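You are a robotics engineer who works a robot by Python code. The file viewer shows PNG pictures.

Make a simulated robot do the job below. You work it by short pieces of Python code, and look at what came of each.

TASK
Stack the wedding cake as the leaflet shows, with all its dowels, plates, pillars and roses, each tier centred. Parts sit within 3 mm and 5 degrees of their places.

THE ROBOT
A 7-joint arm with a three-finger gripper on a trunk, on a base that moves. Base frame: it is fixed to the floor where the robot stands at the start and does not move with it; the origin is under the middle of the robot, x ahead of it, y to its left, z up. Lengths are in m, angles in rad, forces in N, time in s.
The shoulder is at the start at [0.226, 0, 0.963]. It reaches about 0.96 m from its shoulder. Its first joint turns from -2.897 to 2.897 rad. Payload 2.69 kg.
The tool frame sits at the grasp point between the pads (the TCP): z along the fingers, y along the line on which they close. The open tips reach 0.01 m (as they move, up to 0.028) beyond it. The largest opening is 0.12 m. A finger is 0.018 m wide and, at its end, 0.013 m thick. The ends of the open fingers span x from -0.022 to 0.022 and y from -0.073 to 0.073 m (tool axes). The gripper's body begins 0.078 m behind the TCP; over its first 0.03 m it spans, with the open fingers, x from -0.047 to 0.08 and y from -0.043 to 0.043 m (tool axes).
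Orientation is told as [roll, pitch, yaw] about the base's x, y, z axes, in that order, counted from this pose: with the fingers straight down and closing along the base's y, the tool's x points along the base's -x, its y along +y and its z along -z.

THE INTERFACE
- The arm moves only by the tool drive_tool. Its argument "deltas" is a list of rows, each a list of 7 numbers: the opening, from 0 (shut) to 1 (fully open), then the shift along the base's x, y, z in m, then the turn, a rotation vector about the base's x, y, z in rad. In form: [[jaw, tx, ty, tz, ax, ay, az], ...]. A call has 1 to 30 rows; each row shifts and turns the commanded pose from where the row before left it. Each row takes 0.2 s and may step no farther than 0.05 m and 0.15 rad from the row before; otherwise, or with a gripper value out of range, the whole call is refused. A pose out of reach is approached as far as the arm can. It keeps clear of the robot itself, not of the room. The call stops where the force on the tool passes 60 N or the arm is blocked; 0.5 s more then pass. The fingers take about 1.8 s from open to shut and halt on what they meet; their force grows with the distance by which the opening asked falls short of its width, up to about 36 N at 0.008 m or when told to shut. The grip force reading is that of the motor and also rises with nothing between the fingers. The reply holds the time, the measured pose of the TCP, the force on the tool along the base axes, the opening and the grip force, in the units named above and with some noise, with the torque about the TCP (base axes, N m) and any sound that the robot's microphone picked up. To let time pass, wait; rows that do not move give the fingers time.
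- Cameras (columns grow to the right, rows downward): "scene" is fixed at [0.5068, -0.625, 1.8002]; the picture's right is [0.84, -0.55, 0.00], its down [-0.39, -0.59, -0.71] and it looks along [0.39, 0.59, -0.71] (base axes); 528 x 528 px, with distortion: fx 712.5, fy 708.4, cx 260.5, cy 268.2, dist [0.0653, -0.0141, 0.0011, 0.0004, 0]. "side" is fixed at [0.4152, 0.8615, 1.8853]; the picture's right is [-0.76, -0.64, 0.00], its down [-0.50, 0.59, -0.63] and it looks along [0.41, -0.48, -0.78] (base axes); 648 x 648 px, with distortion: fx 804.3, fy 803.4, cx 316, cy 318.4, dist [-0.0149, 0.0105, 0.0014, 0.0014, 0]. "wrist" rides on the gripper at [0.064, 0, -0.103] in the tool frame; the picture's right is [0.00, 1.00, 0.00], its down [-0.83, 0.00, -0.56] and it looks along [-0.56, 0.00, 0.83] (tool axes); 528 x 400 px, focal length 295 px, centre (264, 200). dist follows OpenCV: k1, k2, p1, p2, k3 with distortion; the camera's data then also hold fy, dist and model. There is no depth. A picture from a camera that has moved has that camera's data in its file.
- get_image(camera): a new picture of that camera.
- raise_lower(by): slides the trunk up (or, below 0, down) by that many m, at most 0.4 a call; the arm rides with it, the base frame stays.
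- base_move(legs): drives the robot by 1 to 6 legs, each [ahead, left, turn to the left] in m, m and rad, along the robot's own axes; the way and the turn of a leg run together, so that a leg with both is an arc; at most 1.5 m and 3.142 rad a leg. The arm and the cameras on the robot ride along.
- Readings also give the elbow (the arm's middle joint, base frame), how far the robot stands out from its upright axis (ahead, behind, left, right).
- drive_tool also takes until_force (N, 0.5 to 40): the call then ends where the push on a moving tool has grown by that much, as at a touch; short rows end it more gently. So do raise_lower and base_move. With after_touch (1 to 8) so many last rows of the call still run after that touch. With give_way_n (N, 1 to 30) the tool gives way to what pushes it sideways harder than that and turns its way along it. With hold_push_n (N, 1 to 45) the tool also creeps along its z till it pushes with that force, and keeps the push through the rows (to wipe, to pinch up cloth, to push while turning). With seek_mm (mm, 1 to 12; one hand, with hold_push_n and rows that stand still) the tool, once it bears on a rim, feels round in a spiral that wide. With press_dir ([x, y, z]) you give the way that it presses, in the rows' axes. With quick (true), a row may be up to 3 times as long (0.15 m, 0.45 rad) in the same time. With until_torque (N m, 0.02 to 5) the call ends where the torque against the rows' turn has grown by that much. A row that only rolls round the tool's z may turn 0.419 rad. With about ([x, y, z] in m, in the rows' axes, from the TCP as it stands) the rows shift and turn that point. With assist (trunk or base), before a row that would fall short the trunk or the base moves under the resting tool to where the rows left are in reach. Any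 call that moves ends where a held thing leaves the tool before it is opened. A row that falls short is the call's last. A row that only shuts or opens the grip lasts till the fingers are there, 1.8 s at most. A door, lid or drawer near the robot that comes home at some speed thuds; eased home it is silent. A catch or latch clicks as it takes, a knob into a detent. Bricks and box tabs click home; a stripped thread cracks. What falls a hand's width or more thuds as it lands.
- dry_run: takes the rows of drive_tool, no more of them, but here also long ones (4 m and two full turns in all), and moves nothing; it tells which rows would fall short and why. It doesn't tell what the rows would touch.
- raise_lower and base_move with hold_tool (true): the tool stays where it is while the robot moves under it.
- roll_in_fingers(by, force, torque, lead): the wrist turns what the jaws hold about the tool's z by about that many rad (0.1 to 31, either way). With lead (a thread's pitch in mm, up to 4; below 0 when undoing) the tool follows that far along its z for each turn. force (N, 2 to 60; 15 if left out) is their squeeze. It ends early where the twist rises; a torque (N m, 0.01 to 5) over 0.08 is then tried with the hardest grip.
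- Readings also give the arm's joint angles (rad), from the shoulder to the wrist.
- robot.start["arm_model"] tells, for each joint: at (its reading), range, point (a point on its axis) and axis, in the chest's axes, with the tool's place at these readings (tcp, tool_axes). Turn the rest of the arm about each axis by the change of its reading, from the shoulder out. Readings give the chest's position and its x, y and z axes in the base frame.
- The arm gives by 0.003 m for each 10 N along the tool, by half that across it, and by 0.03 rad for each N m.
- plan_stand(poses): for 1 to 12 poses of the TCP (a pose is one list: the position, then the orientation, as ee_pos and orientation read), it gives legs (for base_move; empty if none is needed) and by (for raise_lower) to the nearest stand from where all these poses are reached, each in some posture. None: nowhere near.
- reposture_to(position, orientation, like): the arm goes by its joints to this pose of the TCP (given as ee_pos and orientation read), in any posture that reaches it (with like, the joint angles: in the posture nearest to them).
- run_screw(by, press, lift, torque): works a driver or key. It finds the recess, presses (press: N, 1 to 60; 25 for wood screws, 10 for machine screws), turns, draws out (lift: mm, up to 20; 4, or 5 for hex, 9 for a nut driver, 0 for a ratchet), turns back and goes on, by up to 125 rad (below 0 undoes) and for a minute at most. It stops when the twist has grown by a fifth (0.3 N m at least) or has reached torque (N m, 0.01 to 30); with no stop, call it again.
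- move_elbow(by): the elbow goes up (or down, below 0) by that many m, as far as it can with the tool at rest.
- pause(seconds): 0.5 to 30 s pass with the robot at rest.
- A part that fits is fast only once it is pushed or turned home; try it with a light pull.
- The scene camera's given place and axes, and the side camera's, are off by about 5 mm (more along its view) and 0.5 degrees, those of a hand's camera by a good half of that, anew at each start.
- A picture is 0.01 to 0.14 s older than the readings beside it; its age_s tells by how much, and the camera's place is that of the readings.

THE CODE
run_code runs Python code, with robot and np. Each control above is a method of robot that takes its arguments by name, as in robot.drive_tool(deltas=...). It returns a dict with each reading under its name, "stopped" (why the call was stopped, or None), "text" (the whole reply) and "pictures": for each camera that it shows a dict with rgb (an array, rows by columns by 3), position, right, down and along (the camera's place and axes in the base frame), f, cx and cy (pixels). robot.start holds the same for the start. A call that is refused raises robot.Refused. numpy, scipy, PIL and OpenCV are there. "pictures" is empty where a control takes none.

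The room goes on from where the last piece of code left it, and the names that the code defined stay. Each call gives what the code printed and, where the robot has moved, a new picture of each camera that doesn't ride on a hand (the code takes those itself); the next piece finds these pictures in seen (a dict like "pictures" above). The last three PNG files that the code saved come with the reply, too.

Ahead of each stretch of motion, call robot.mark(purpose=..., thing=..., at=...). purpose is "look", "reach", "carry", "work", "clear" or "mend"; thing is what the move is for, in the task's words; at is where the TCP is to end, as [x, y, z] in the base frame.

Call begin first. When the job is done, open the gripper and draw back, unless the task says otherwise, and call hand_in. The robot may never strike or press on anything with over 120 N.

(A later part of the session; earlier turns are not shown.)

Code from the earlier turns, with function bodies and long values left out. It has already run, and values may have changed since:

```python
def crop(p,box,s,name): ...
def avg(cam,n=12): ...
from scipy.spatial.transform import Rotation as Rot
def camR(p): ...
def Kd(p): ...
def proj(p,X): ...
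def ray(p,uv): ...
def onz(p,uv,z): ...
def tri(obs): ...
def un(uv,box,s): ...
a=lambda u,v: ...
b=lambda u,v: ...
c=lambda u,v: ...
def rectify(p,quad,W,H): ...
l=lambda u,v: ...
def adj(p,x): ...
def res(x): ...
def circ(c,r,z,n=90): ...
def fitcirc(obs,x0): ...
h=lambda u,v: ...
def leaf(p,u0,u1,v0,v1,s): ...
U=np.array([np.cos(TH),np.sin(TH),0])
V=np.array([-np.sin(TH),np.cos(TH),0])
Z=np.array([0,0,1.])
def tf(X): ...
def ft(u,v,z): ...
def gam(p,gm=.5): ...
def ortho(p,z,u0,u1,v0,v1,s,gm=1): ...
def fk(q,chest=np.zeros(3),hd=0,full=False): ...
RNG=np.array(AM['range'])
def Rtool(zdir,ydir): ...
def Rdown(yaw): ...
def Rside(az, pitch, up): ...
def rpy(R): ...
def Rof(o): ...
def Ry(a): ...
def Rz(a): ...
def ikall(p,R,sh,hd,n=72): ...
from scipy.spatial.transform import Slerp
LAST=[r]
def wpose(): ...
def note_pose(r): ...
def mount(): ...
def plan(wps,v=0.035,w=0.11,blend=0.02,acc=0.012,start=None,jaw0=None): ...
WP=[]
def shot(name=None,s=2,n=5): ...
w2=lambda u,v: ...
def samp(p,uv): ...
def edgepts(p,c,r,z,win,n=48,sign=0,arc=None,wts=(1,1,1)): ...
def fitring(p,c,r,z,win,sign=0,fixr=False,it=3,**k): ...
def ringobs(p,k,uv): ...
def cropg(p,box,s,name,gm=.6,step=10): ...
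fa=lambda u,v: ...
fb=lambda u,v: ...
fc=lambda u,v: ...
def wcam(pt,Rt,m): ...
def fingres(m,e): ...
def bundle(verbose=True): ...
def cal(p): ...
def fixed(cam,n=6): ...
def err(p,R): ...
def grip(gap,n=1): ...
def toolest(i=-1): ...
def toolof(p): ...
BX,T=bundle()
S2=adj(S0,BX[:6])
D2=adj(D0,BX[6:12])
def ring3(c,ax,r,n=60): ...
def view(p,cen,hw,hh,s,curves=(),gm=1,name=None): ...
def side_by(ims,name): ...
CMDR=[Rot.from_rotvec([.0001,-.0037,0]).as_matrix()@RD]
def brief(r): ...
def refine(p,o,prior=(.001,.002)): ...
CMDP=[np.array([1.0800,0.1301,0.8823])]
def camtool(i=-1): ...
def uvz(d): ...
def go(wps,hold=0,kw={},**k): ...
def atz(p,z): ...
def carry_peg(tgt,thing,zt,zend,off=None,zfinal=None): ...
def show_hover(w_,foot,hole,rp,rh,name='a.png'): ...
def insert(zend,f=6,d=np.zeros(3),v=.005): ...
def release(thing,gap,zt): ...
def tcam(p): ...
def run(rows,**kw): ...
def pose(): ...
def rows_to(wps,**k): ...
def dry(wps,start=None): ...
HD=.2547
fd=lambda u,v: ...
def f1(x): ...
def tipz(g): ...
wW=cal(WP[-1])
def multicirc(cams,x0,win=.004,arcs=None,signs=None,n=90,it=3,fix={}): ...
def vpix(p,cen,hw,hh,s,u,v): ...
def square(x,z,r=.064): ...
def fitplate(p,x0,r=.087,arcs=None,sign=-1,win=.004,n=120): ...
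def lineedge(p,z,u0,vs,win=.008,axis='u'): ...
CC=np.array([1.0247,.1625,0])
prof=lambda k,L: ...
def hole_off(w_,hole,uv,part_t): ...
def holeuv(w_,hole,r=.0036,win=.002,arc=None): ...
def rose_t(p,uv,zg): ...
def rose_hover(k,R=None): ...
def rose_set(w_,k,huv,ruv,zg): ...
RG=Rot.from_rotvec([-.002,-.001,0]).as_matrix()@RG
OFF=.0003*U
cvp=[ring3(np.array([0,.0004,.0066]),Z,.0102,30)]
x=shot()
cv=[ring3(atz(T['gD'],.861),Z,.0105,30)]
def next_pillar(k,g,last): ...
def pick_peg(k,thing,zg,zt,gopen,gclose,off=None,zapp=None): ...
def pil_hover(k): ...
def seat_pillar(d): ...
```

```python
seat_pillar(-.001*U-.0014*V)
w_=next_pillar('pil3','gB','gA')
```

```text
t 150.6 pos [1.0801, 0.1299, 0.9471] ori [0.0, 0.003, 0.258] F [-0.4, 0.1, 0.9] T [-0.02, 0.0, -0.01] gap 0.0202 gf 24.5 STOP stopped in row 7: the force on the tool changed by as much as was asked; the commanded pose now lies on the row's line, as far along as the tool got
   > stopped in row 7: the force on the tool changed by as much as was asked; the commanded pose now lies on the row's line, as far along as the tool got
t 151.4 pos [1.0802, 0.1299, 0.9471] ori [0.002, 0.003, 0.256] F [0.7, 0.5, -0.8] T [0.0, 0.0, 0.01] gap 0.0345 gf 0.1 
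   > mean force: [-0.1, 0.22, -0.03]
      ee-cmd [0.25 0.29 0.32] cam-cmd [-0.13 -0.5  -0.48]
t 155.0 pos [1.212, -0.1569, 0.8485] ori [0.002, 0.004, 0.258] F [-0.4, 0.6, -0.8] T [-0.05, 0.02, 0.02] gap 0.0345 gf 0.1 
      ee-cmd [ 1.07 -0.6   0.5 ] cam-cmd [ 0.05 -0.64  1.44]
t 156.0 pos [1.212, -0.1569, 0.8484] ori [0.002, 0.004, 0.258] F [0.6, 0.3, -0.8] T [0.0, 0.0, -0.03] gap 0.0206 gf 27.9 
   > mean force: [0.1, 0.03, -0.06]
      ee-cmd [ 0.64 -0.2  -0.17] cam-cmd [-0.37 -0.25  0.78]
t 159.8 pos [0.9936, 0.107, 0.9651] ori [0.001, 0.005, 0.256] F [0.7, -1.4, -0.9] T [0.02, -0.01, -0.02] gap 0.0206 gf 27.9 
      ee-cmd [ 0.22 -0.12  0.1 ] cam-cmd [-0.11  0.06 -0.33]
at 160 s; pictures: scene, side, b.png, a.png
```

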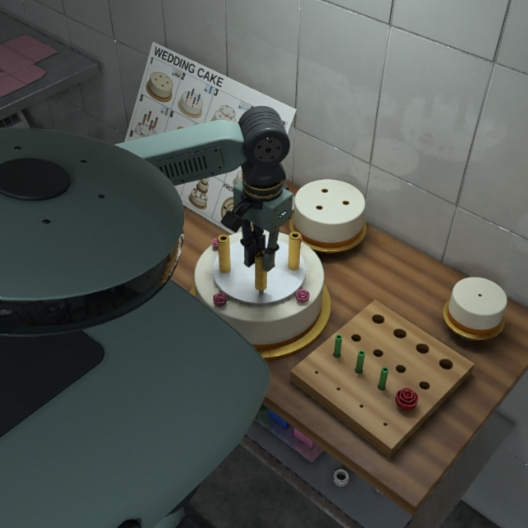

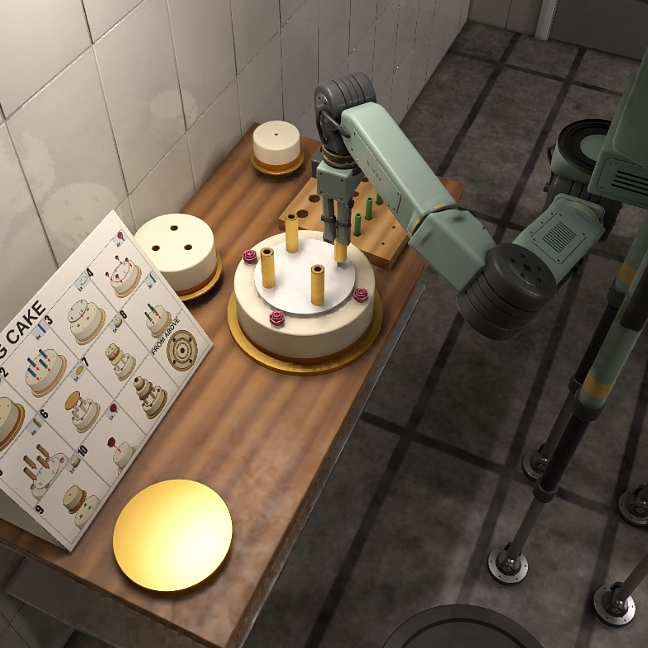

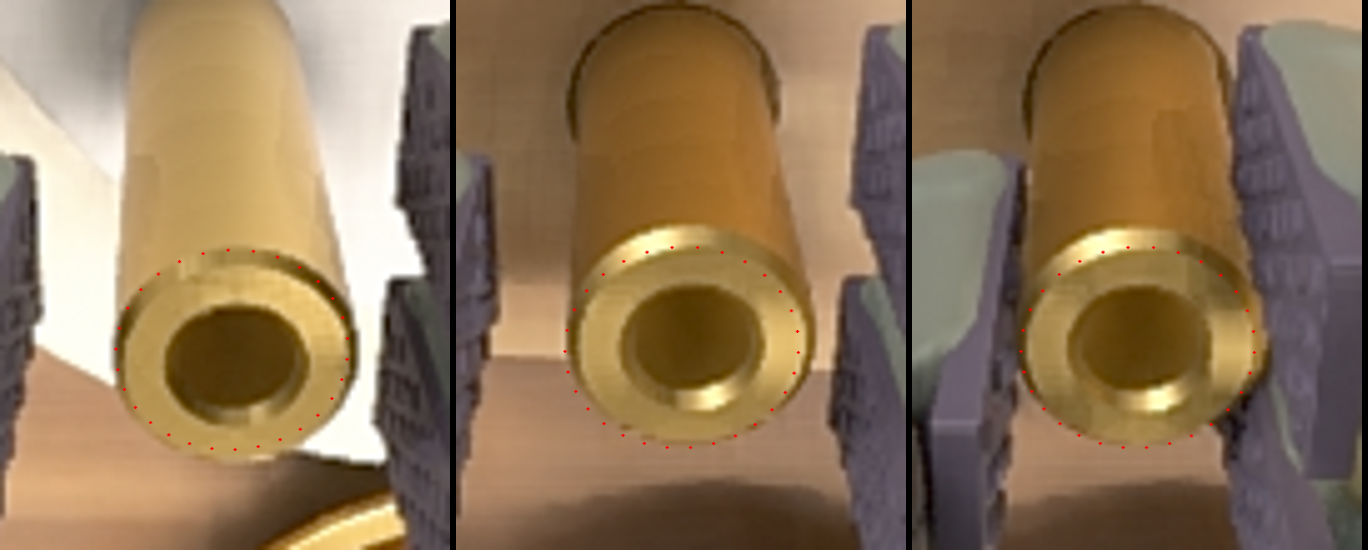

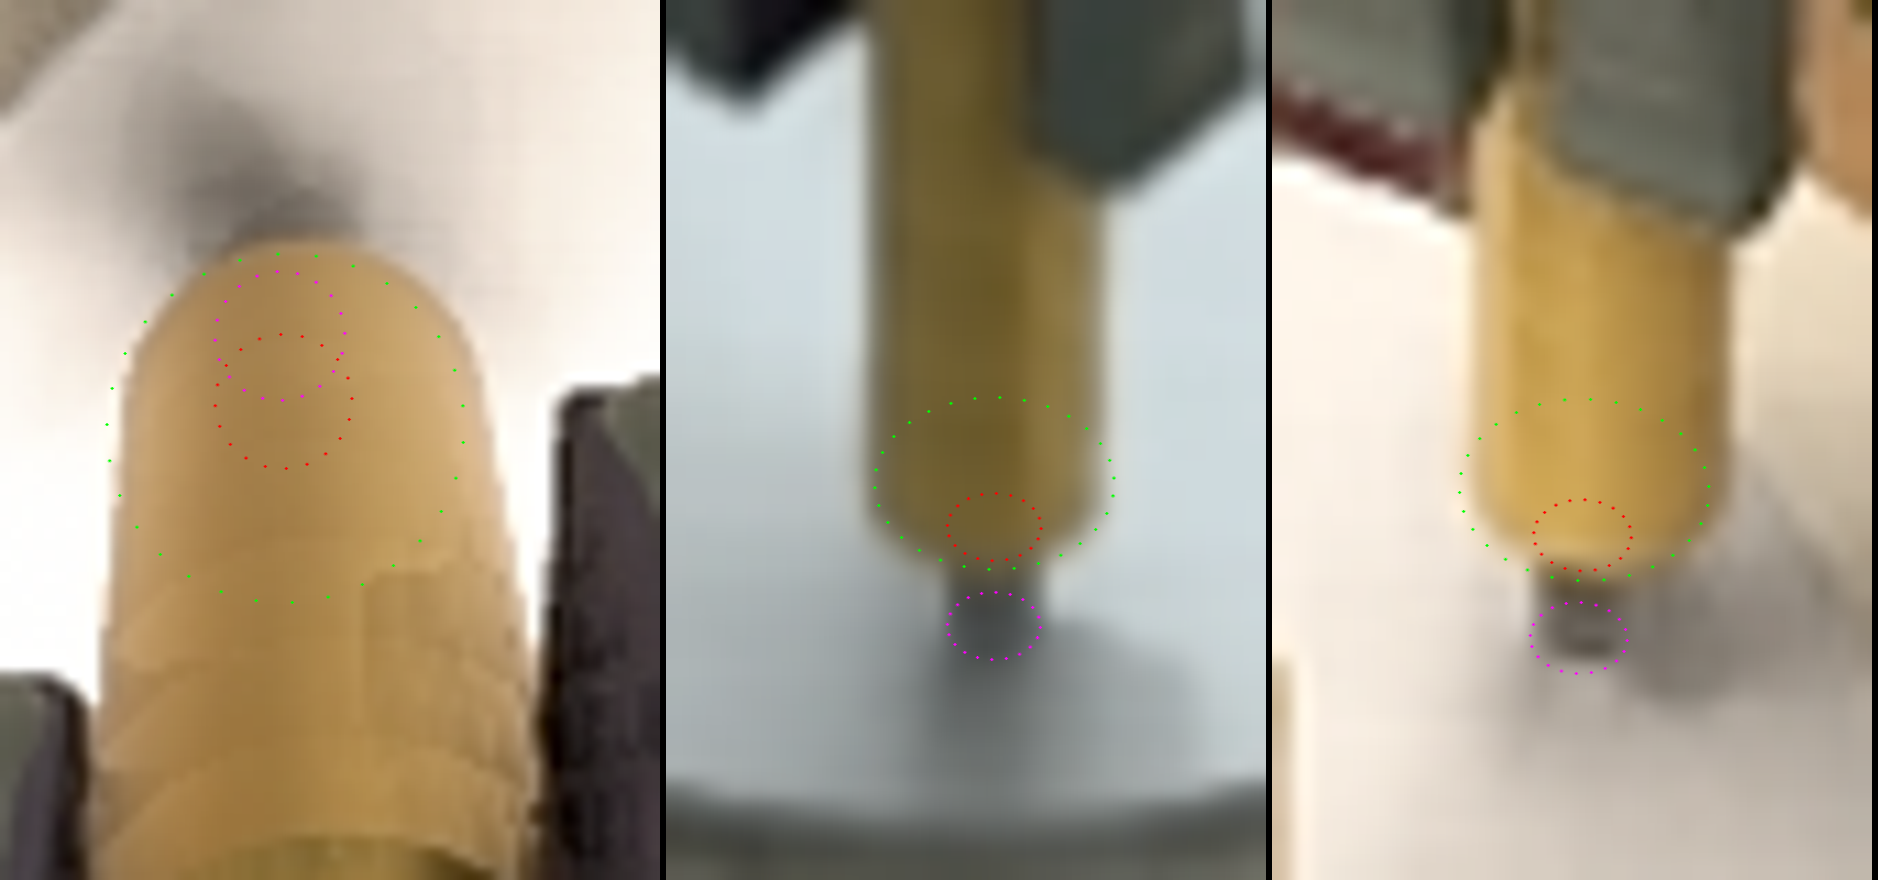

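```python
seat_pillar(.0012*U-.0002*V)
release('pillar',.035,.99); x=shot('a.png')
print(LAST[0]['joint angles'],LAST[0]['elbow'],LAST[0]['chest position'])
GP=np.array([.8926,.6147,.7782]); print(tf(GP))
cv=[circ(GP,.087,.7778,160),circ(GP,.087,.7718,160),circ(GP,.087,.7572,160)]
view(wW,(250,305),90,45,10,cv,gm=.6,name='b.png')
side_by([view(S2,GP,50,40,9,cv,gm=.6),view(D2,GP,66,66,7,cv,gm=.6)],'c.png')
```

```text
t 161.7 pos [0.9941, 0.1062, 0.9477] ori [0.003, 0.005, 0.258] F [-0.3, 0.2, 1.6] T [0.03, -0.01, 0.0] gap 0.0206 gf 27.7 STOP stopped in row 7: the force on the tool changed by as much as was asked; the commanded pose now lies on the row's line, as far along as the tool got
   > stopped in row 7: the force on the tool changed by as much as was asked; the commanded pose now lies on the row's line, as far along as the tool got
t 162.5 pos [0.9941, 0.1062, 0.9477] ori [0.003, 0.005, 0.258] F [0.4, 0.0, 1.0] T [0.0, 0.03, -0.01] gap 0.0344 gf 0.1 
   > mean force: [0.04, -0.05, -0.01]
      ee-cmd [-0.52 -0.27  0.2 ] cam-cmd [ 0.84  0.28 -0.3 ]
[-1.531, 1.82, 1.255, 2.11, 1.192, 1.707, 2.494] [0.6556, 0.2099, 1.1211] [0.5994, -0.1593, 1.023]
[[-0.0105  0.4694  0.7782]]
b.png box (160, 260, 340, 350) s 10
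at 163 s; pictures: scene, side, a.png, b.png, c.png
```

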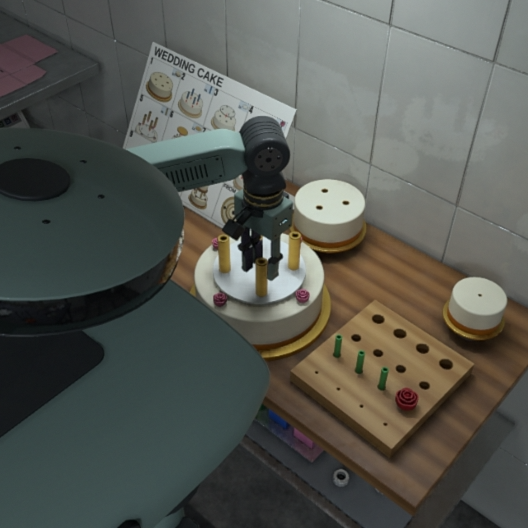

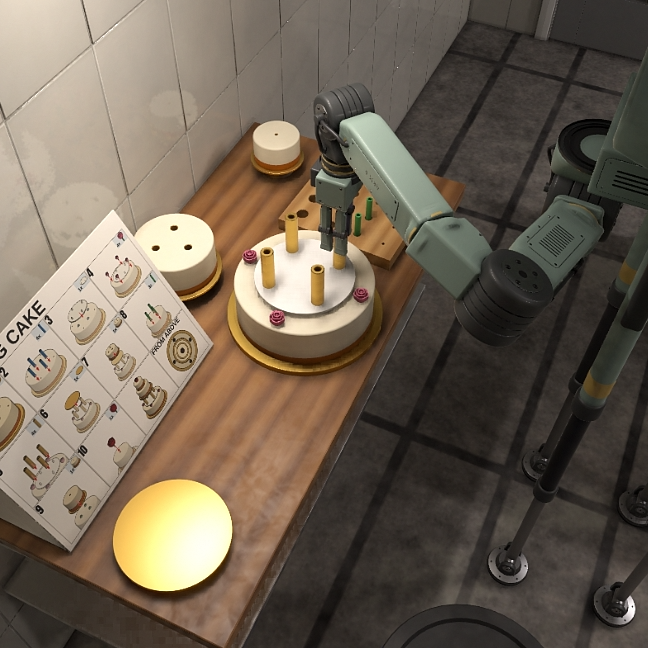

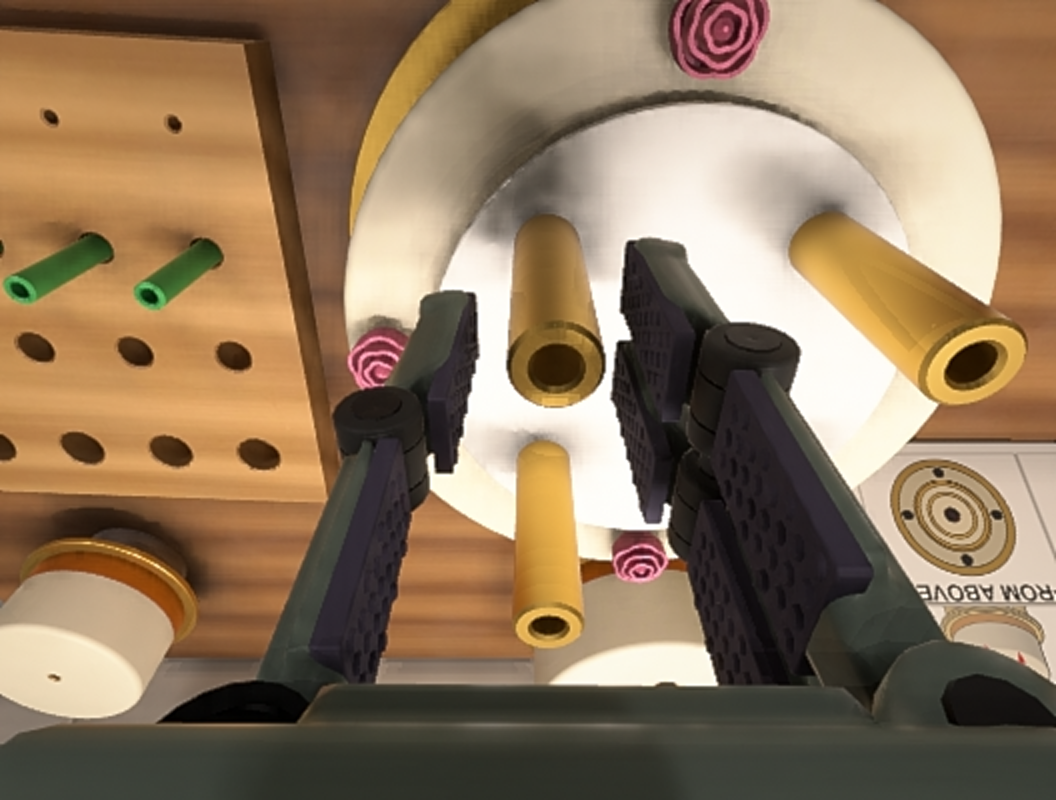

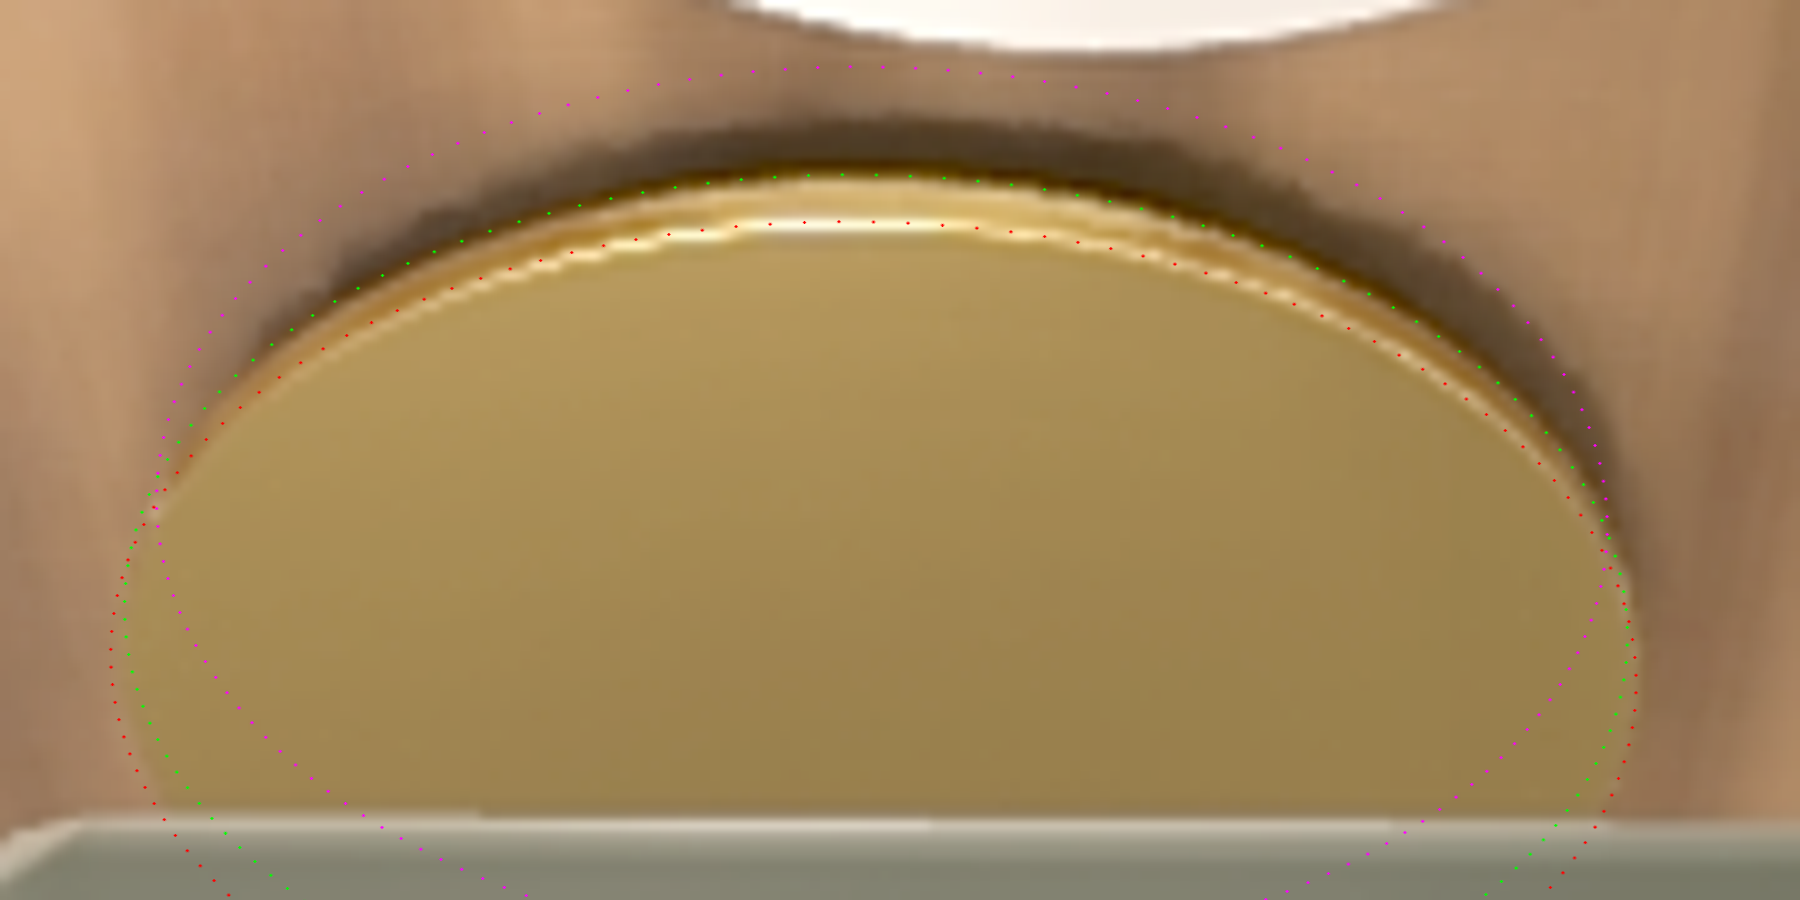

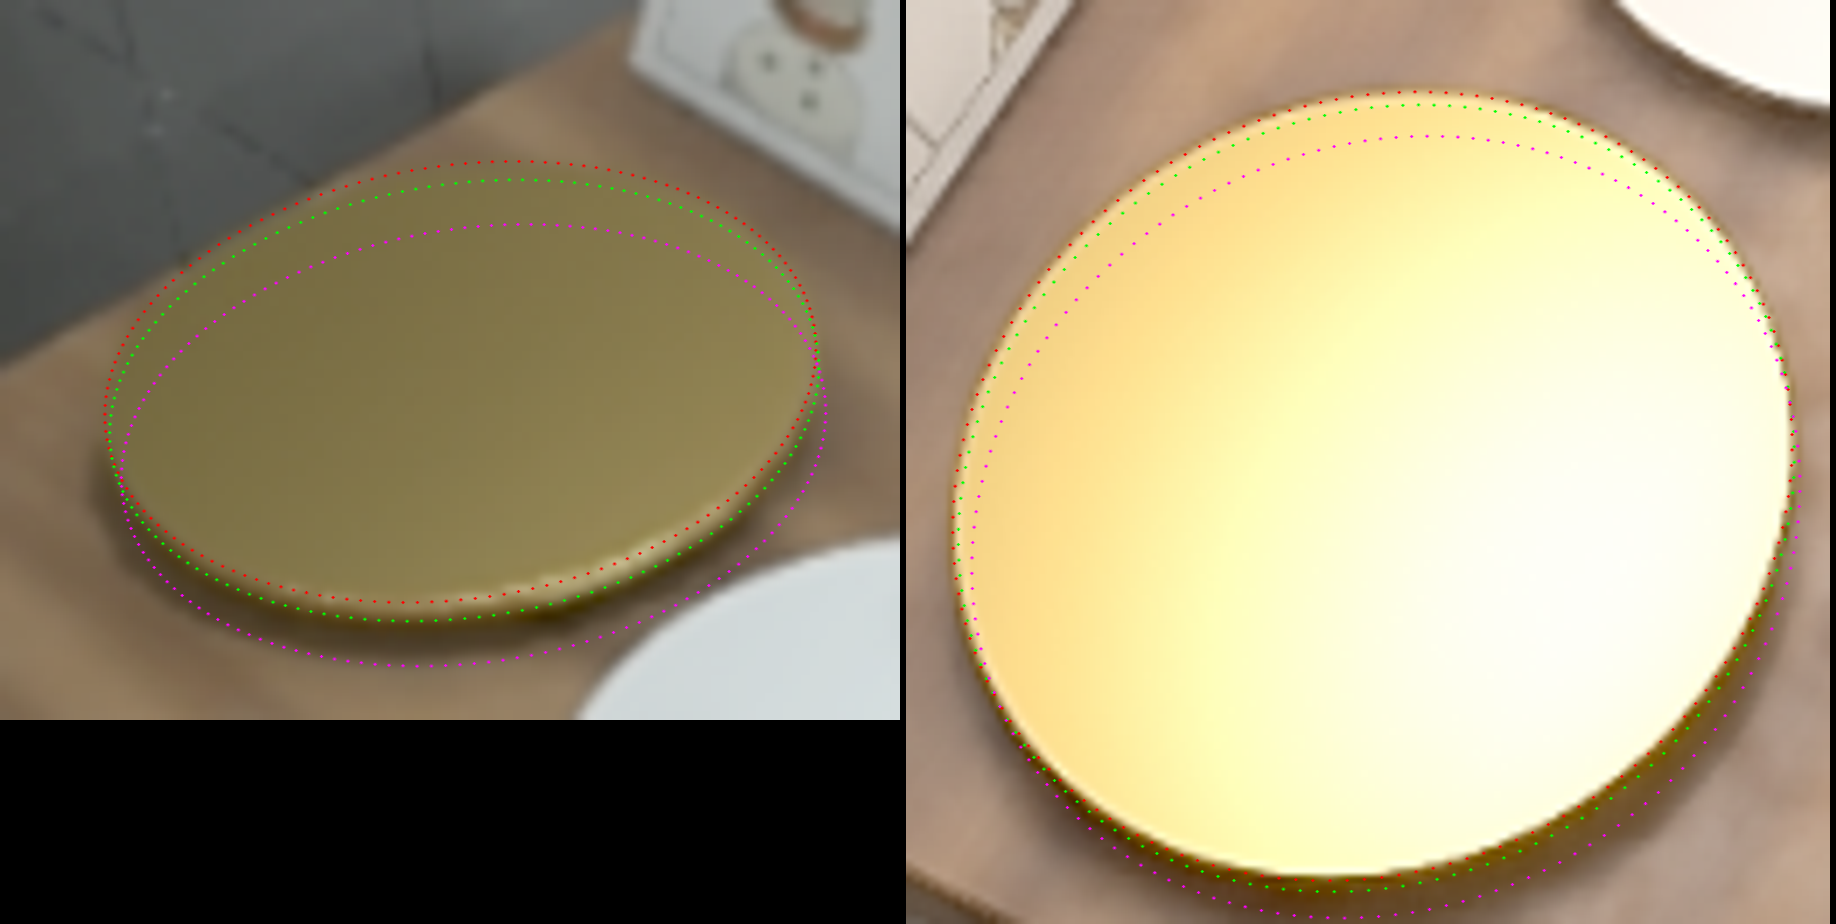

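```python
def onx(p,uv,x):
    v=ray(p,uv); t=(x-p['position'][0])/v[:,0]; return p['position']+v*t[:,None]
print('gap',WP[4]['gap'])
cropg(WP[5],(130,130,290,360),5,'a.png',gm=.6)
tc=tcam(WP[5])
print('knuckle',onx(tc,[w2(395,412),w2(478,412),w2(437,391),w2(437,428)],.0105))
print('tip',onx(tc,[w2(466,305),w2(465,325),w2(440,385),w2(516,296)],.007))
print('prox',onx(tc,[w2(400,450),w2(285,680),w2(455,447),w2(360,660)],.008))
SH=np.array([.6957,-.1332,1.024])
def scan(nm,p,R,qref=None,n=36,show=True,flt=lambda q:q[1]>0):
    o=[s for s in ikall(p,R,SH,HD,n) if flt(s[1])]
    if show:
        print(nm)
        for s in o: print('  ',round(s[0],2),'psi',round(np.degrees(s[3])),s[1].round(2),tf(s[2])[0].round(2))
    return o
def gpose(az,pitch,depth,zc,c=GP):
    R=Rside(az,pitch,1); d=np.cos(az)*U+np.sin(az)*V; tip=atz(c-d*(.087-depth),zc); return tip-R[:,2]*.028,R
for az in (15,):
    scan('pick %d'%az,*gpose(np.radians(az),.19,.022,.775),flt=lambda q:q[1]>0 and q[2]>0 and q[5]>0)
    scan('place',*gpose(np.radians(az-90),0,.022,.943,CC),flt=lambda q:q[1]>0 and q[2]>0 and q[5]>0)
```

```text
gap 0.0147
knuckle [[ 0.0105 -0.0266 -0.0247]
 [ 0.0105 -0.0129 -0.0246]
 [ 0.0105 -0.0205 -0.0183]
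 [ 0.0105 -0.0191 -0.0291]]
tip [[ 0.007  -0.0197  0.025 ]
 [ 0.007  -0.0189  0.0144]
 [ 0.007  -0.0213 -0.0108]
 [ 0.007  -0.0079  0.0304]]
prox [[ 0.008  -0.0248 -0.0316]
 [ 0.008  -0.0296 -0.0697]
 [ 0.008  -0.0162 -0.0307]
 [ 0.008  -0.0224 -0.0674]]
pick 15
   0.09 psi 40 [-1.85  1.74  2.48  1.25 -1.18  0.79  0.91] [-0.47  0.15  1.06]
   0.24 psi 50 [-1.93  1.67  2.32  1.25 -0.98  0.7   0.84] [-0.49  0.15  1.04]
   0.39 psi 60 [-1.99  1.59  2.18  1.25 -0.76  0.63  0.73] [-0.51  0.14  1.01]
   0.53 psi 70 [-2.04  1.5   2.04  1.25 -0.49  0.57  0.58] [-0.53  0.13  0.98]
   0.66 psi 80 [-2.08  1.41  1.9   1.25 -0.19  0.53  0.4 ] [-0.54  0.12  0.95]
   0.75 psi 90 [-2.11  1.31  1.77  1.25  0.12  0.53  0.19] [-0.54  0.11  0.92]
   0.74 psi 100 [-2.12  1.21  1.63  1.25  0.43  0.56  0.  ] [-0.54  0.1   0.89]
   0.74 psi 110 [-2.12  1.11  1.49  1.25  0.7   0.61 -0.15] [-0.53  0.09  0.87]
   0.76 psi 120 [-2.1   1.    1.34  1.25  0.94  0.68 -0.27] [-0.52  0.08  0.84]
   0.8 psi 130 [-2.06  0.91  1.17  1.25  1.14  0.77 -0.35] [-0.5   0.07  0.81]
   0.86 psi 140 [-2.    0.82  0.99  1.25  1.31  0.87 -0.4 ] [-0.48  0.06  0.79]
   0.95 psi 150 [-1.91  0.74  0.78  1.25  1.47  0.97 -0.42] [-0.46  0.05  0.77]
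   0.94 psi 160 [-1.78  0.68  0.55  1.25  1.61  1.07 -0.42] [-0.43  0.04  0.76]
   0.83 psi 170 [-1.63  0.63  0.28  1.25  1.75  1.17 -0.41] [-0.4   0.04  0.75]
place
   0.0 psi 30 [-1.39  2.01  2.56  1.34 -0.64  1.84  0.72] [-0.31  0.13  1.15]
   0.18 psi 40 [-1.48  1.95  2.39  1.34 -0.53  1.78  0.63] [-0.34  0.14  1.13]
   0.27 psi 50 [-1.56  1.87  2.23  1.34 -0.41  1.73  0.53] [-0.36  0.15  1.11]
   0.31 psi 60 [-1.62  1.78  2.07  1.34 -0.28  1.7   0.43] [-0.38  0.15  1.08]
   0.33 psi 70 [-1.67  1.68  1.93  1.34 -0.16  1.67  0.32] [-0.39  0.16  1.05]
   0.34 psi 80 [-1.7   1.57  1.79  1.34 -0.03  1.66  0.21] [-0.4   0.16  1.02]
   0.34 psi 90 [-1.71  1.47  1.65  1.34  0.09  1.67  0.11] [-0.41  0.16  0.98]
   0.32 psi 100 [-1.71  1.36  1.52  1.34  0.22  1.68 -0.  ] [-0.41  0.15  0.95]
   0.29 psi 110 [-1.7   1.25  1.38  1.34  0.34  1.71 -0.11] [-0.4   0.14  0.92]
   0.25 psi 120 [-1.67  1.15  1.23  1.34  0.46  1.76 -0.21] [-0.39  0.13  0.89]
   0.2 psi 130 [-1.62  1.05  1.07  1.34  0.58  1.81 -0.3 ] [-0.38  0.12  0.86]
   0.13 psi 140 [-1.55  0.96  0.89  1.34  0.69  1.87 -0.39] [-0.36  0.1   0.83]
   0.06 psi 150 [-1.45  0.88  0.7   1.34  0.8   1.95 -0.48] [-0.34  0.09  0.82]
at 163 s; pictures: a.png
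```

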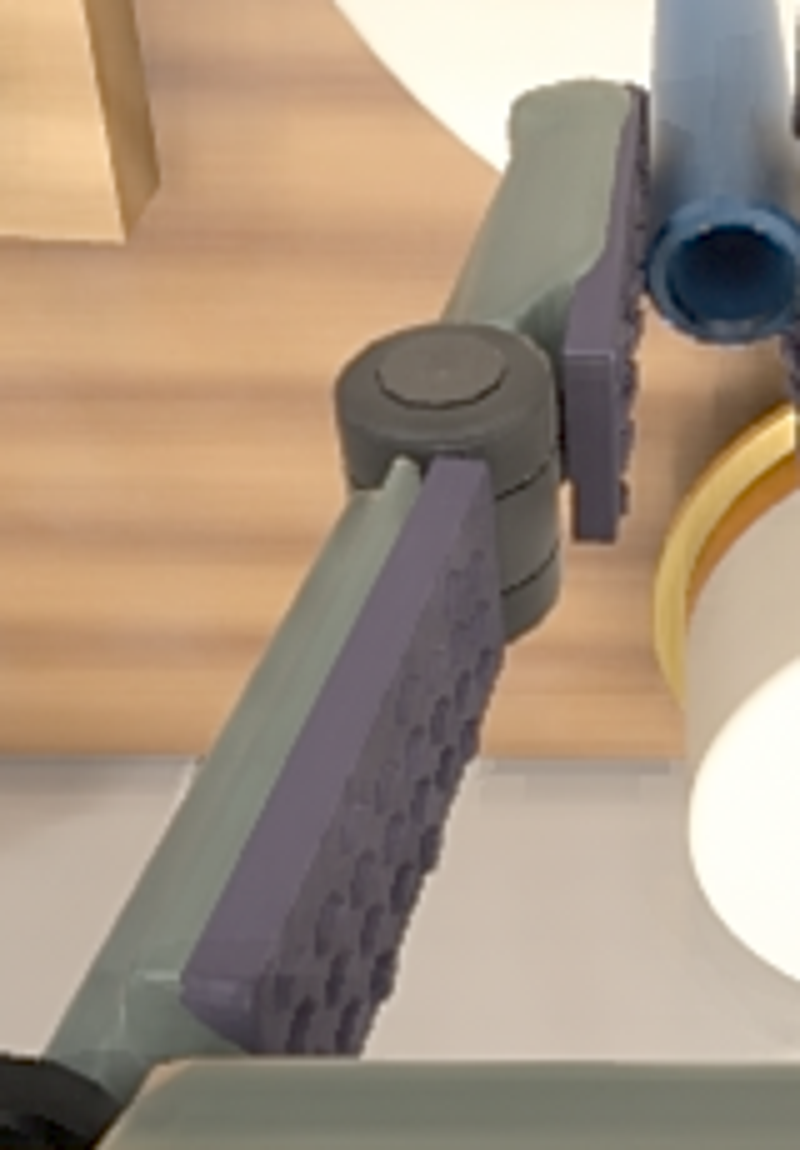

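```python
AZ=np.radians(15); PT=np.radians(9)
RGo=Rside(AZ,PT,1); dG=np.cos(AZ)*U+np.sin(AZ)*V
def gold_tcp(depth,clear,gap=.040,R=None,d=None):
    R=RGo if R is None else R; d=dG if d is None else d
    corner=atz(GP-d*(.087-depth),.7572+clear)      # lower corner of the thumb's tip
    return corner-R@np.array([0,-(gap/2+.013),.0283])
pre=gold_tcp(-.045,.014); print(pre,tf(pre))
robot.mark(purpose='reach',thing='gold plate',at=gold_tcp(.018,0).tolist())
sl=Slerp([0,1],Rot.from_matrix([CMDR[0],RGo]))
wps=[(atz(CMDP[0],1.0),None,.036),(ft(-.10,.12,1.0),sl(.3).as_matrix(),.04),(ft(-.16,.33,.92),sl(.75).as_matrix(),.04),(pre+Z*.035-dG*.01,RGo,.04),(pre,RGo,.04)]
rows=rows_to(wps,v=.035,w=.12,blend=.03); print(len(rows)); print(robot.dry_run(deltas=rows[:30].tolist())['text'])
def sim(rows,q0,p0=None,R0_=None,every=2,w=1.):
    """follow the rows with the nearest solution, drifting to more margin; print elbow and wrist"""
    p=(CMDP[0] if p0 is None else p0).copy(); R=CMDR[0] if R0_ is None else R0_; q=np.array(q0)
    for i,x in enumerate(rows):
        p=p+x[1:4]; R=Rot.from_rotvec(x[4:]).as_matrix()@R
        o=ikall(p,R,SH,HD,120)
        if not o: print(i,'no ik'); continue
        s=min(o,key=lambda s:np.sum((s[1]-q)**2)+.002*w*np.sum(1/(s[1]-RNG[:,0])+1/(RNG[:,1]-s[1]))); dq=np.abs(s[1]-q).max(); q=s[1]
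        if i%every==0 or i==len(rows)-1: print(i,'tcp',tf(p)[0].round(3),'wr',tf(p-R[:,2]*.2354)[0].round(2),'el',tf(s[2])[0].round(2),q.round(2),round(s[0],2),round(dq,2))
    return q
sim(rows,LAST[0]['joint angles'])
```

```text
[0.7585 0.5373 0.8082] [[-0.16    0.4293  0.8082]]
22
would fall short: row 8, 9, 10, 11, 12, 13, 14, 15, 16, 17, 18, 19, 20, 21 (row 8: joint 7 at its end (1 is at the shoulder); short by 0.032 m and 0.105 rad; another posture of the arm reaches the last pose; with assist the robot looks for a place from which the rows are in reach)
0 tcp [-0.044 -0.048  0.954] wr [-0.04 -0.05  1.19] el [-0.34  0.14  1.12] [-1.53  1.81  1.23  2.11  1.19  1.73  2.49] 0.28 0.02
2 tcp [-0.046 -0.041  0.995] wr [-0.05 -0.04  1.23] el [-0.35  0.14  1.14] [-1.54  1.86  1.16  2.05  1.13  1.78  2.53] 0.23 0.04
4 tcp [-0.066  0.018  1.   ] wr [-0.09 -0.01  1.23] el [-0.4   0.14  1.13] [-1.69  1.82  1.1   2.12  1.28  1.79  2.75] 0.22 0.11
6 tcp [-0.087  0.081  1.   ] wr [-0.14  0.02  1.22] el [-0.42  0.16  1.03] [-1.72  1.53  0.94  2.19  1.58  2.    3.  ] 0.0 0.25
8 tcp [-0.106  0.142  0.992] wr [-0.19  0.06  1.2 ] el [-0.09 -0.28  1.21] [ 0.36  2.08 -1.25  2.25  1.66 -1.31  2.4 ] 0.09 0.22
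10 tcp [-0.123  0.2    0.97 ] wr [-0.24  0.11  1.15] el [-0.07 -0.21  1.19] [ 0.12  2.04 -1.38  2.27  1.34 -1.4   2.8 ] 0.13 0.19
12 tcp [-0.139  0.257  0.948] wr [-0.29  0.16  1.1 ] el [-0.05 -0.11  1.08] [-0.17  1.7  -1.42  2.22  0.9  -1.79  2.96] 0.04 0.28
14 tcp [-0.156  0.315  0.925] wr [-0.34  0.22  1.04] el [-0.08 -0.03  0.99] [-0.41  1.46 -1.45  2.08  0.46 -2.01  2.98] 0.0 0.19
16 tcp [-0.164  0.366  0.892] wr [-0.37  0.28  0.97] el [-0.21  0.01  0.79] [-0.76  0.82 -1.03  1.87 -0.52 -1.93  2.49] 0.08 0.13
18 tcp [-0.168  0.413  0.853] wr [-0.39  0.35  0.9 ] el [-0.25  0.03  0.79] [-0.91  0.81 -1.01  1.56 -0.73 -1.82  2.76] 0.18 0.17
20 tcp [-0.162  0.429  0.815] wr [-0.39  0.37  0.85] el [-0.26  0.04  0.79] [-0.96  0.79 -1.    1.4  -0.78 -1.76  2.9 ] 0.1 0.04
21 tcp [-0.16   0.429  0.808] wr [-0.38  0.37  0.85] el [-0.26  0.03  0.78] [-0.96  0.79 -1.01  1.39 -0.78 -1.75  2.92] 0.08 0.01
at 163 s; pictures: scene, side
```

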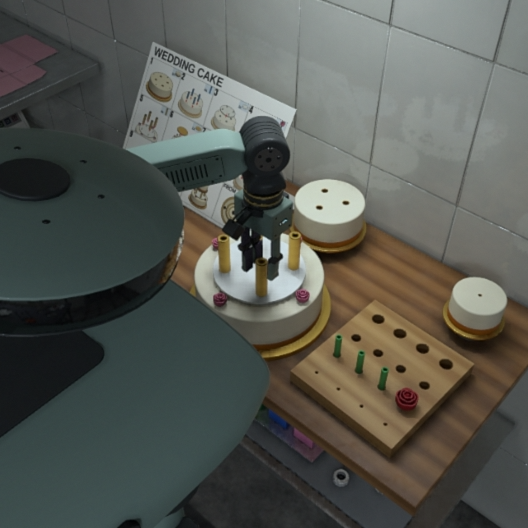

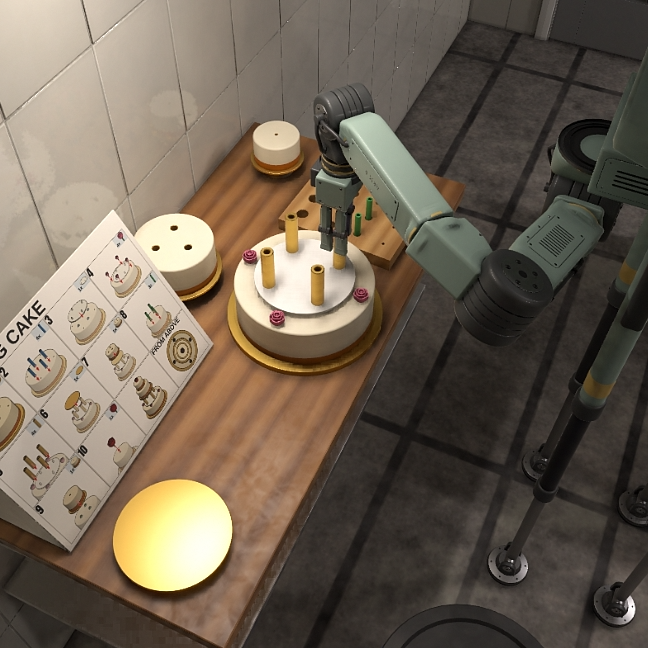

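```python
CH=SH-Rz(HD)@np.array([.1,0,0])
def fkw(q): return fk(q,CH,HD)
def iknear(p,R,qref,psi=None,n=180):
    o=ikall(p,R,SH,HD,n)
    return min(o,key=lambda s:np.sum((s[1]-qref)**2)+(0 if psi is None else 100*(s[3]-np.radians(psi))**2))
def jpath(qa,qb,n=12,gap=None):
    out=[]
    for t in np.linspace(0,1,n+1)[1:]:
        p,R=fkw(qa+(qb-qa)*t); out.append((p,R,gap))
    return out
q0=np.array(LAST[0]['joint angles'])
qa=iknear(atz(CMDP[0],1.0),CMDR[0],q0)[1]
qb=iknear(pre+Z*.04-dG*.01,RGo,np.array([-2.05,1.45,1.95,1.4,-.3,.55,.4]),psi=75)[1]; print(qa,qb)
wps=[(atz(CMDP[0],1.0),None,.036)]+jpath(qa,qb,10,.04)[:-1]+[(pre+Z*.04-dG*.01,RGo,.04),(pre,RGo,.04)]
rows=rows_to(wps,v=.035,w=.125,blend=.025); print(len(rows)); print(robot.dry_run(deltas=rows[:30].tolist())['text'])
sim(rows,q0)
```

```text
[-1.5229  1.8811  1.1614  2.0371  1.1005  1.7741  2.5096] [-2.2779  1.5493  1.9107  1.4518 -0.2673  0.5686  0.389 ]
43
every row is in reach
0 tcp [-0.044 -0.048  0.955] wr [-0.04 -0.05  1.19] el [-0.34  0.14  1.12] [-1.53  1.81  1.23  2.11  1.19  1.73  2.49] 0.28 0.02
2 tcp [-0.043 -0.048  0.996] wr [-0.04 -0.04  1.23] el [-0.34  0.14  1.14] [-1.52  1.86  1.16  2.04  1.1   1.78  2.49] 0.23 0.05
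4 tcp [-0.043 -0.045  0.99 ] wr [-0.04 -0.01  1.22] el [-0.36  0.14  1.14] [-1.56  1.85  1.2   2.    1.02  1.71  2.37] 0.3 0.06
6 tcp [-0.041 -0.042  0.982] wr [-0.04  0.02  1.21] el [-0.37  0.14  1.13] [-1.61  1.84  1.25  1.96  0.94  1.64  2.25] 0.33 0.06
8 tcp [-0.038 -0.036  0.977] wr [-0.04  0.06  1.19] el [-0.39  0.15  1.12] [-1.65  1.82  1.29  1.93  0.86  1.57  2.14] 0.35 0.06
10 tcp [-0.033 -0.028  0.974] wr [-0.05  0.09  1.18] el [-0.4   0.15  1.11] [-1.69  1.8   1.33  1.9   0.79  1.5   2.02] 0.36 0.06
12 tcp [-0.027 -0.017  0.972] wr [-0.06  0.12  1.16] el [-0.42  0.15  1.11] [-1.74  1.78  1.37  1.87  0.72  1.44  1.9 ] 0.38 0.06
14 tcp [-0.021 -0.002  0.972] wr [-0.07  0.15  1.14] el [-0.43  0.15  1.1 ] [-1.78  1.76  1.41  1.83  0.65  1.38  1.79] 0.41 0.06
16 tcp [-0.015  0.016  0.971] wr [-0.09  0.18  1.12] el [-0.44  0.15  1.09] [-1.82  1.74  1.44  1.81  0.58  1.31  1.67] 0.43 0.06
18 tcp [-0.009  0.039  0.971] wr [-0.1   0.21  1.1 ] el [-0.46  0.15  1.08] [-1.86  1.71  1.48  1.77  0.51  1.25  1.55] 0.45 0.06
20 tcp [-0.005  0.065  0.97 ] wr [-0.12  0.23  1.09] el [-0.47  0.15  1.07] [-1.9   1.69  1.51  1.74  0.45  1.19  1.43] 0.48 0.06
22 tcp [-0.004  0.096  0.967] wr [-0.14  0.26  1.07] el [-0.49  0.15  1.06] [-1.94  1.66  1.55  1.71  0.39  1.13  1.32] 0.5 0.06
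24 tcp [-0.004  0.129  0.964] wr [-0.17  0.28  1.05] el [-0.5   0.14  1.05] [-1.98  1.64  1.57  1.68  0.34  1.06  1.19] 0.53 0.06
26 tcp [-0.01   0.167  0.957] wr [-0.19  0.3   1.02] el [-0.52  0.14  1.04] [-2.02  1.61  1.61  1.65  0.28  1.01  1.07] 0.55 0.06
28 tcp [-0.018  0.205  0.95 ] wr [-0.22  0.32  1.01] el [-0.53  0.13  1.03] [-2.06  1.59  1.63  1.62  0.24  0.94  0.94] 0.58 0.07
30 tcp [-0.034  0.246  0.938] wr [-0.25  0.33  0.98] el [-0.55  0.13  1.02] [-2.11  1.56  1.66  1.59  0.19  0.88  0.82] 0.61 0.06
32 tcp [-0.051  0.286  0.925] wr [-0.28  0.34  0.96] el [-0.56  0.12  1.01] [-2.15  1.53  1.68  1.57  0.16  0.81  0.69] 0.63 0.07
34 tcp [-0.078  0.326  0.907] wr [-0.31  0.35  0.94] el [-0.57  0.11  0.99] [-2.2   1.5   1.71  1.54  0.12  0.74  0.56] 0.66 0.07
36 tcp [-0.106  0.366  0.888] wr [-0.34  0.36  0.92] el [-0.59  0.1   0.98] [-2.24  1.47  1.73  1.51  0.1   0.67  0.41] 0.63 0.07
38 tcp [-0.143  0.401  0.865] wr [-0.37  0.36  0.9 ] el [-0.6   0.09  0.97] [-2.29  1.44  1.76  1.48  0.07  0.61  0.28] 0.58 0.07
40 tcp [-0.166  0.427  0.833] wr [-0.39  0.37  0.87] el [-0.6   0.09  0.96] [-2.3   1.41  1.78  1.43  0.06  0.56  0.19] 0.57 0.03
42 tcp [-0.16   0.429  0.808] wr [-0.38  0.37  0.85] el [-0.59  0.09  0.94] [-2.27  1.37  1.81  1.39  0.03  0.57  0.25] 0.59 0.02
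at 163 s; pictures: scene, side
```

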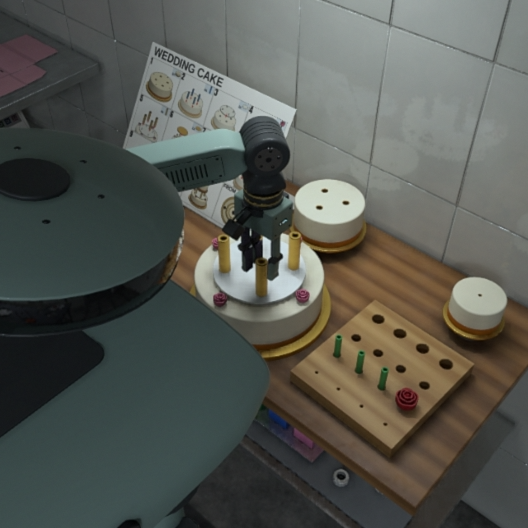

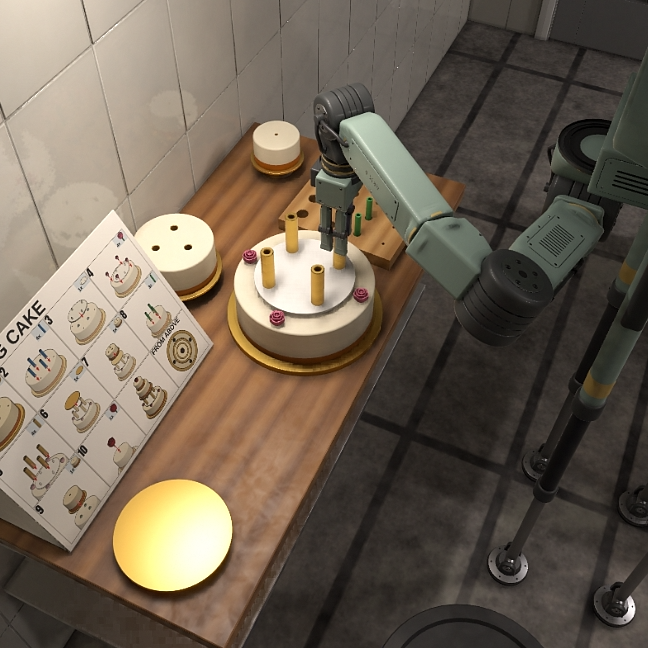

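```python
from scipy.interpolate import CubicSpline
top=pre+Z*.04-dG*.01
cs=CubicSpline([0,.35,.7,1],np.array([atz(CMDP[0],1.0),ft(-.035,.10,1.02),ft(-.07,.28,.965),top]))
ts=np.linspace(0,1,21)[1:]; path=[(cs(t),fkw(qa+(qb-qa)*t)[1],.04) for t in ts]; path[-1]=(top,RGo,.04)
w1=[(atz(CMDP[0],1.0),None,.036)]+path[:15]; w2_=path[15:]+[(pre,RGo,.04)]
r1=rows_to(w1,v=.04,w=.146,blend=.02,acc=.015); r2=plan(w2_,start=w1[-1][:2],v=.04,w=.146,blend=.02,acc=.015,jaw0=.04/.12); print(len(r1),len(r2),np.linalg.norm(np.vstack([r1,r2])[:,4:],axis=1).max())
print(robot.dry_run(deltas=r1.tolist())['text']); q=sim(np.vstack([r1,r2]),q0,every=4)
assert len(r1)<=30
run(r1); print(LAST[0]['joint angles'],tf(np.array(LAST[0]['elbow']))); w_=shot('b.png')
print(robot.dry_run(deltas=rows_to(w2_,v=.035,w=.13).tolist())['text'])
```

```text
28 12 0.1403572774504658
every row is in reach
0 tcp [-0.044 -0.048  0.956] wr [-0.04 -0.05  1.19] el [-0.34  0.14  1.12] [-1.53  1.81  1.23  2.1   1.18  1.73  2.49] 0.28 0.02
4 tcp [-0.04  -0.018  1.011] wr [-0.04  0.03  1.24] el [-0.36  0.14  1.13] [-1.58  1.84  1.18  1.9   0.99  1.77  2.39] 0.24 0.06
8 tcp [-0.036  0.035  1.02 ] wr [-0.05  0.14  1.23] el [-0.39  0.14  1.13] [-1.68  1.83  1.27  1.69  0.79  1.7   2.18] 0.3 0.06
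12 tcp [-0.035  0.093  1.02 ] wr [-0.08  0.25  1.19] el [-0.42  0.15  1.11] [-1.75  1.79  1.36  1.52  0.61  1.64  1.93] 0.36 0.07
16 tcp [-0.039  0.154  1.012] wr [-0.14  0.32  1.14] el [-0.45  0.15  1.08] [-1.83  1.72  1.44  1.4   0.47  1.55  1.63] 0.44 0.08
20 tcp [-0.05   0.216  0.993] wr [-0.2   0.37  1.08] el [-0.48  0.15  1.05] [-1.93  1.65  1.51  1.34  0.35  1.42  1.31] 0.52 0.08
24 tcp [-0.069  0.278  0.966] wr [-0.27  0.39  1.02] el [-0.52  0.14  1.02] [-2.04  1.57  1.57  1.34  0.26  1.22  0.98] 0.59 0.08
28 tcp [-0.083  0.309  0.948] wr [-0.3   0.39  0.99] el [-0.54  0.13  1.01] [-2.1   1.53  1.6   1.36  0.23  1.1   0.81] 0.63 0.02
32 tcp [-0.114  0.362  0.911] wr [-0.35  0.39  0.94] el [-0.57  0.11  0.98] [-2.2   1.47  1.66  1.4   0.19  0.88  0.51] 0.66 0.09
36 tcp [-0.16   0.417  0.858] wr [-0.39  0.37  0.89] el [-0.6   0.09  0.96] [-2.3   1.4   1.72  1.45  0.17  0.61  0.16] 0.56 0.09
39 tcp [-0.16   0.429  0.808] wr [-0.38  0.37  0.85] el [-0.59  0.09  0.93] [-2.28  1.34  1.77  1.39  0.13  0.57  0.19] 0.58 0.02
t 168.6 pos [0.8658, 0.4385, 0.9493] ori [1.265, 0.861, -1.936] F [-0.1, 0.0, -0.1] T [-0.03, 0.02, 0.03] gap 0.0395 gf 0.1 
      ee-cmd [-0.71  0.35 -0.96] cam-cmd [-1.2   1.   -0.67]
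[-2.091, 1.51, 1.571, 1.354, 0.274, 1.127, 0.799] [[-0.5351  0.1296  1.001 ]]
every row is in reach
at 169 s; pictures: scene, side, b.png
```

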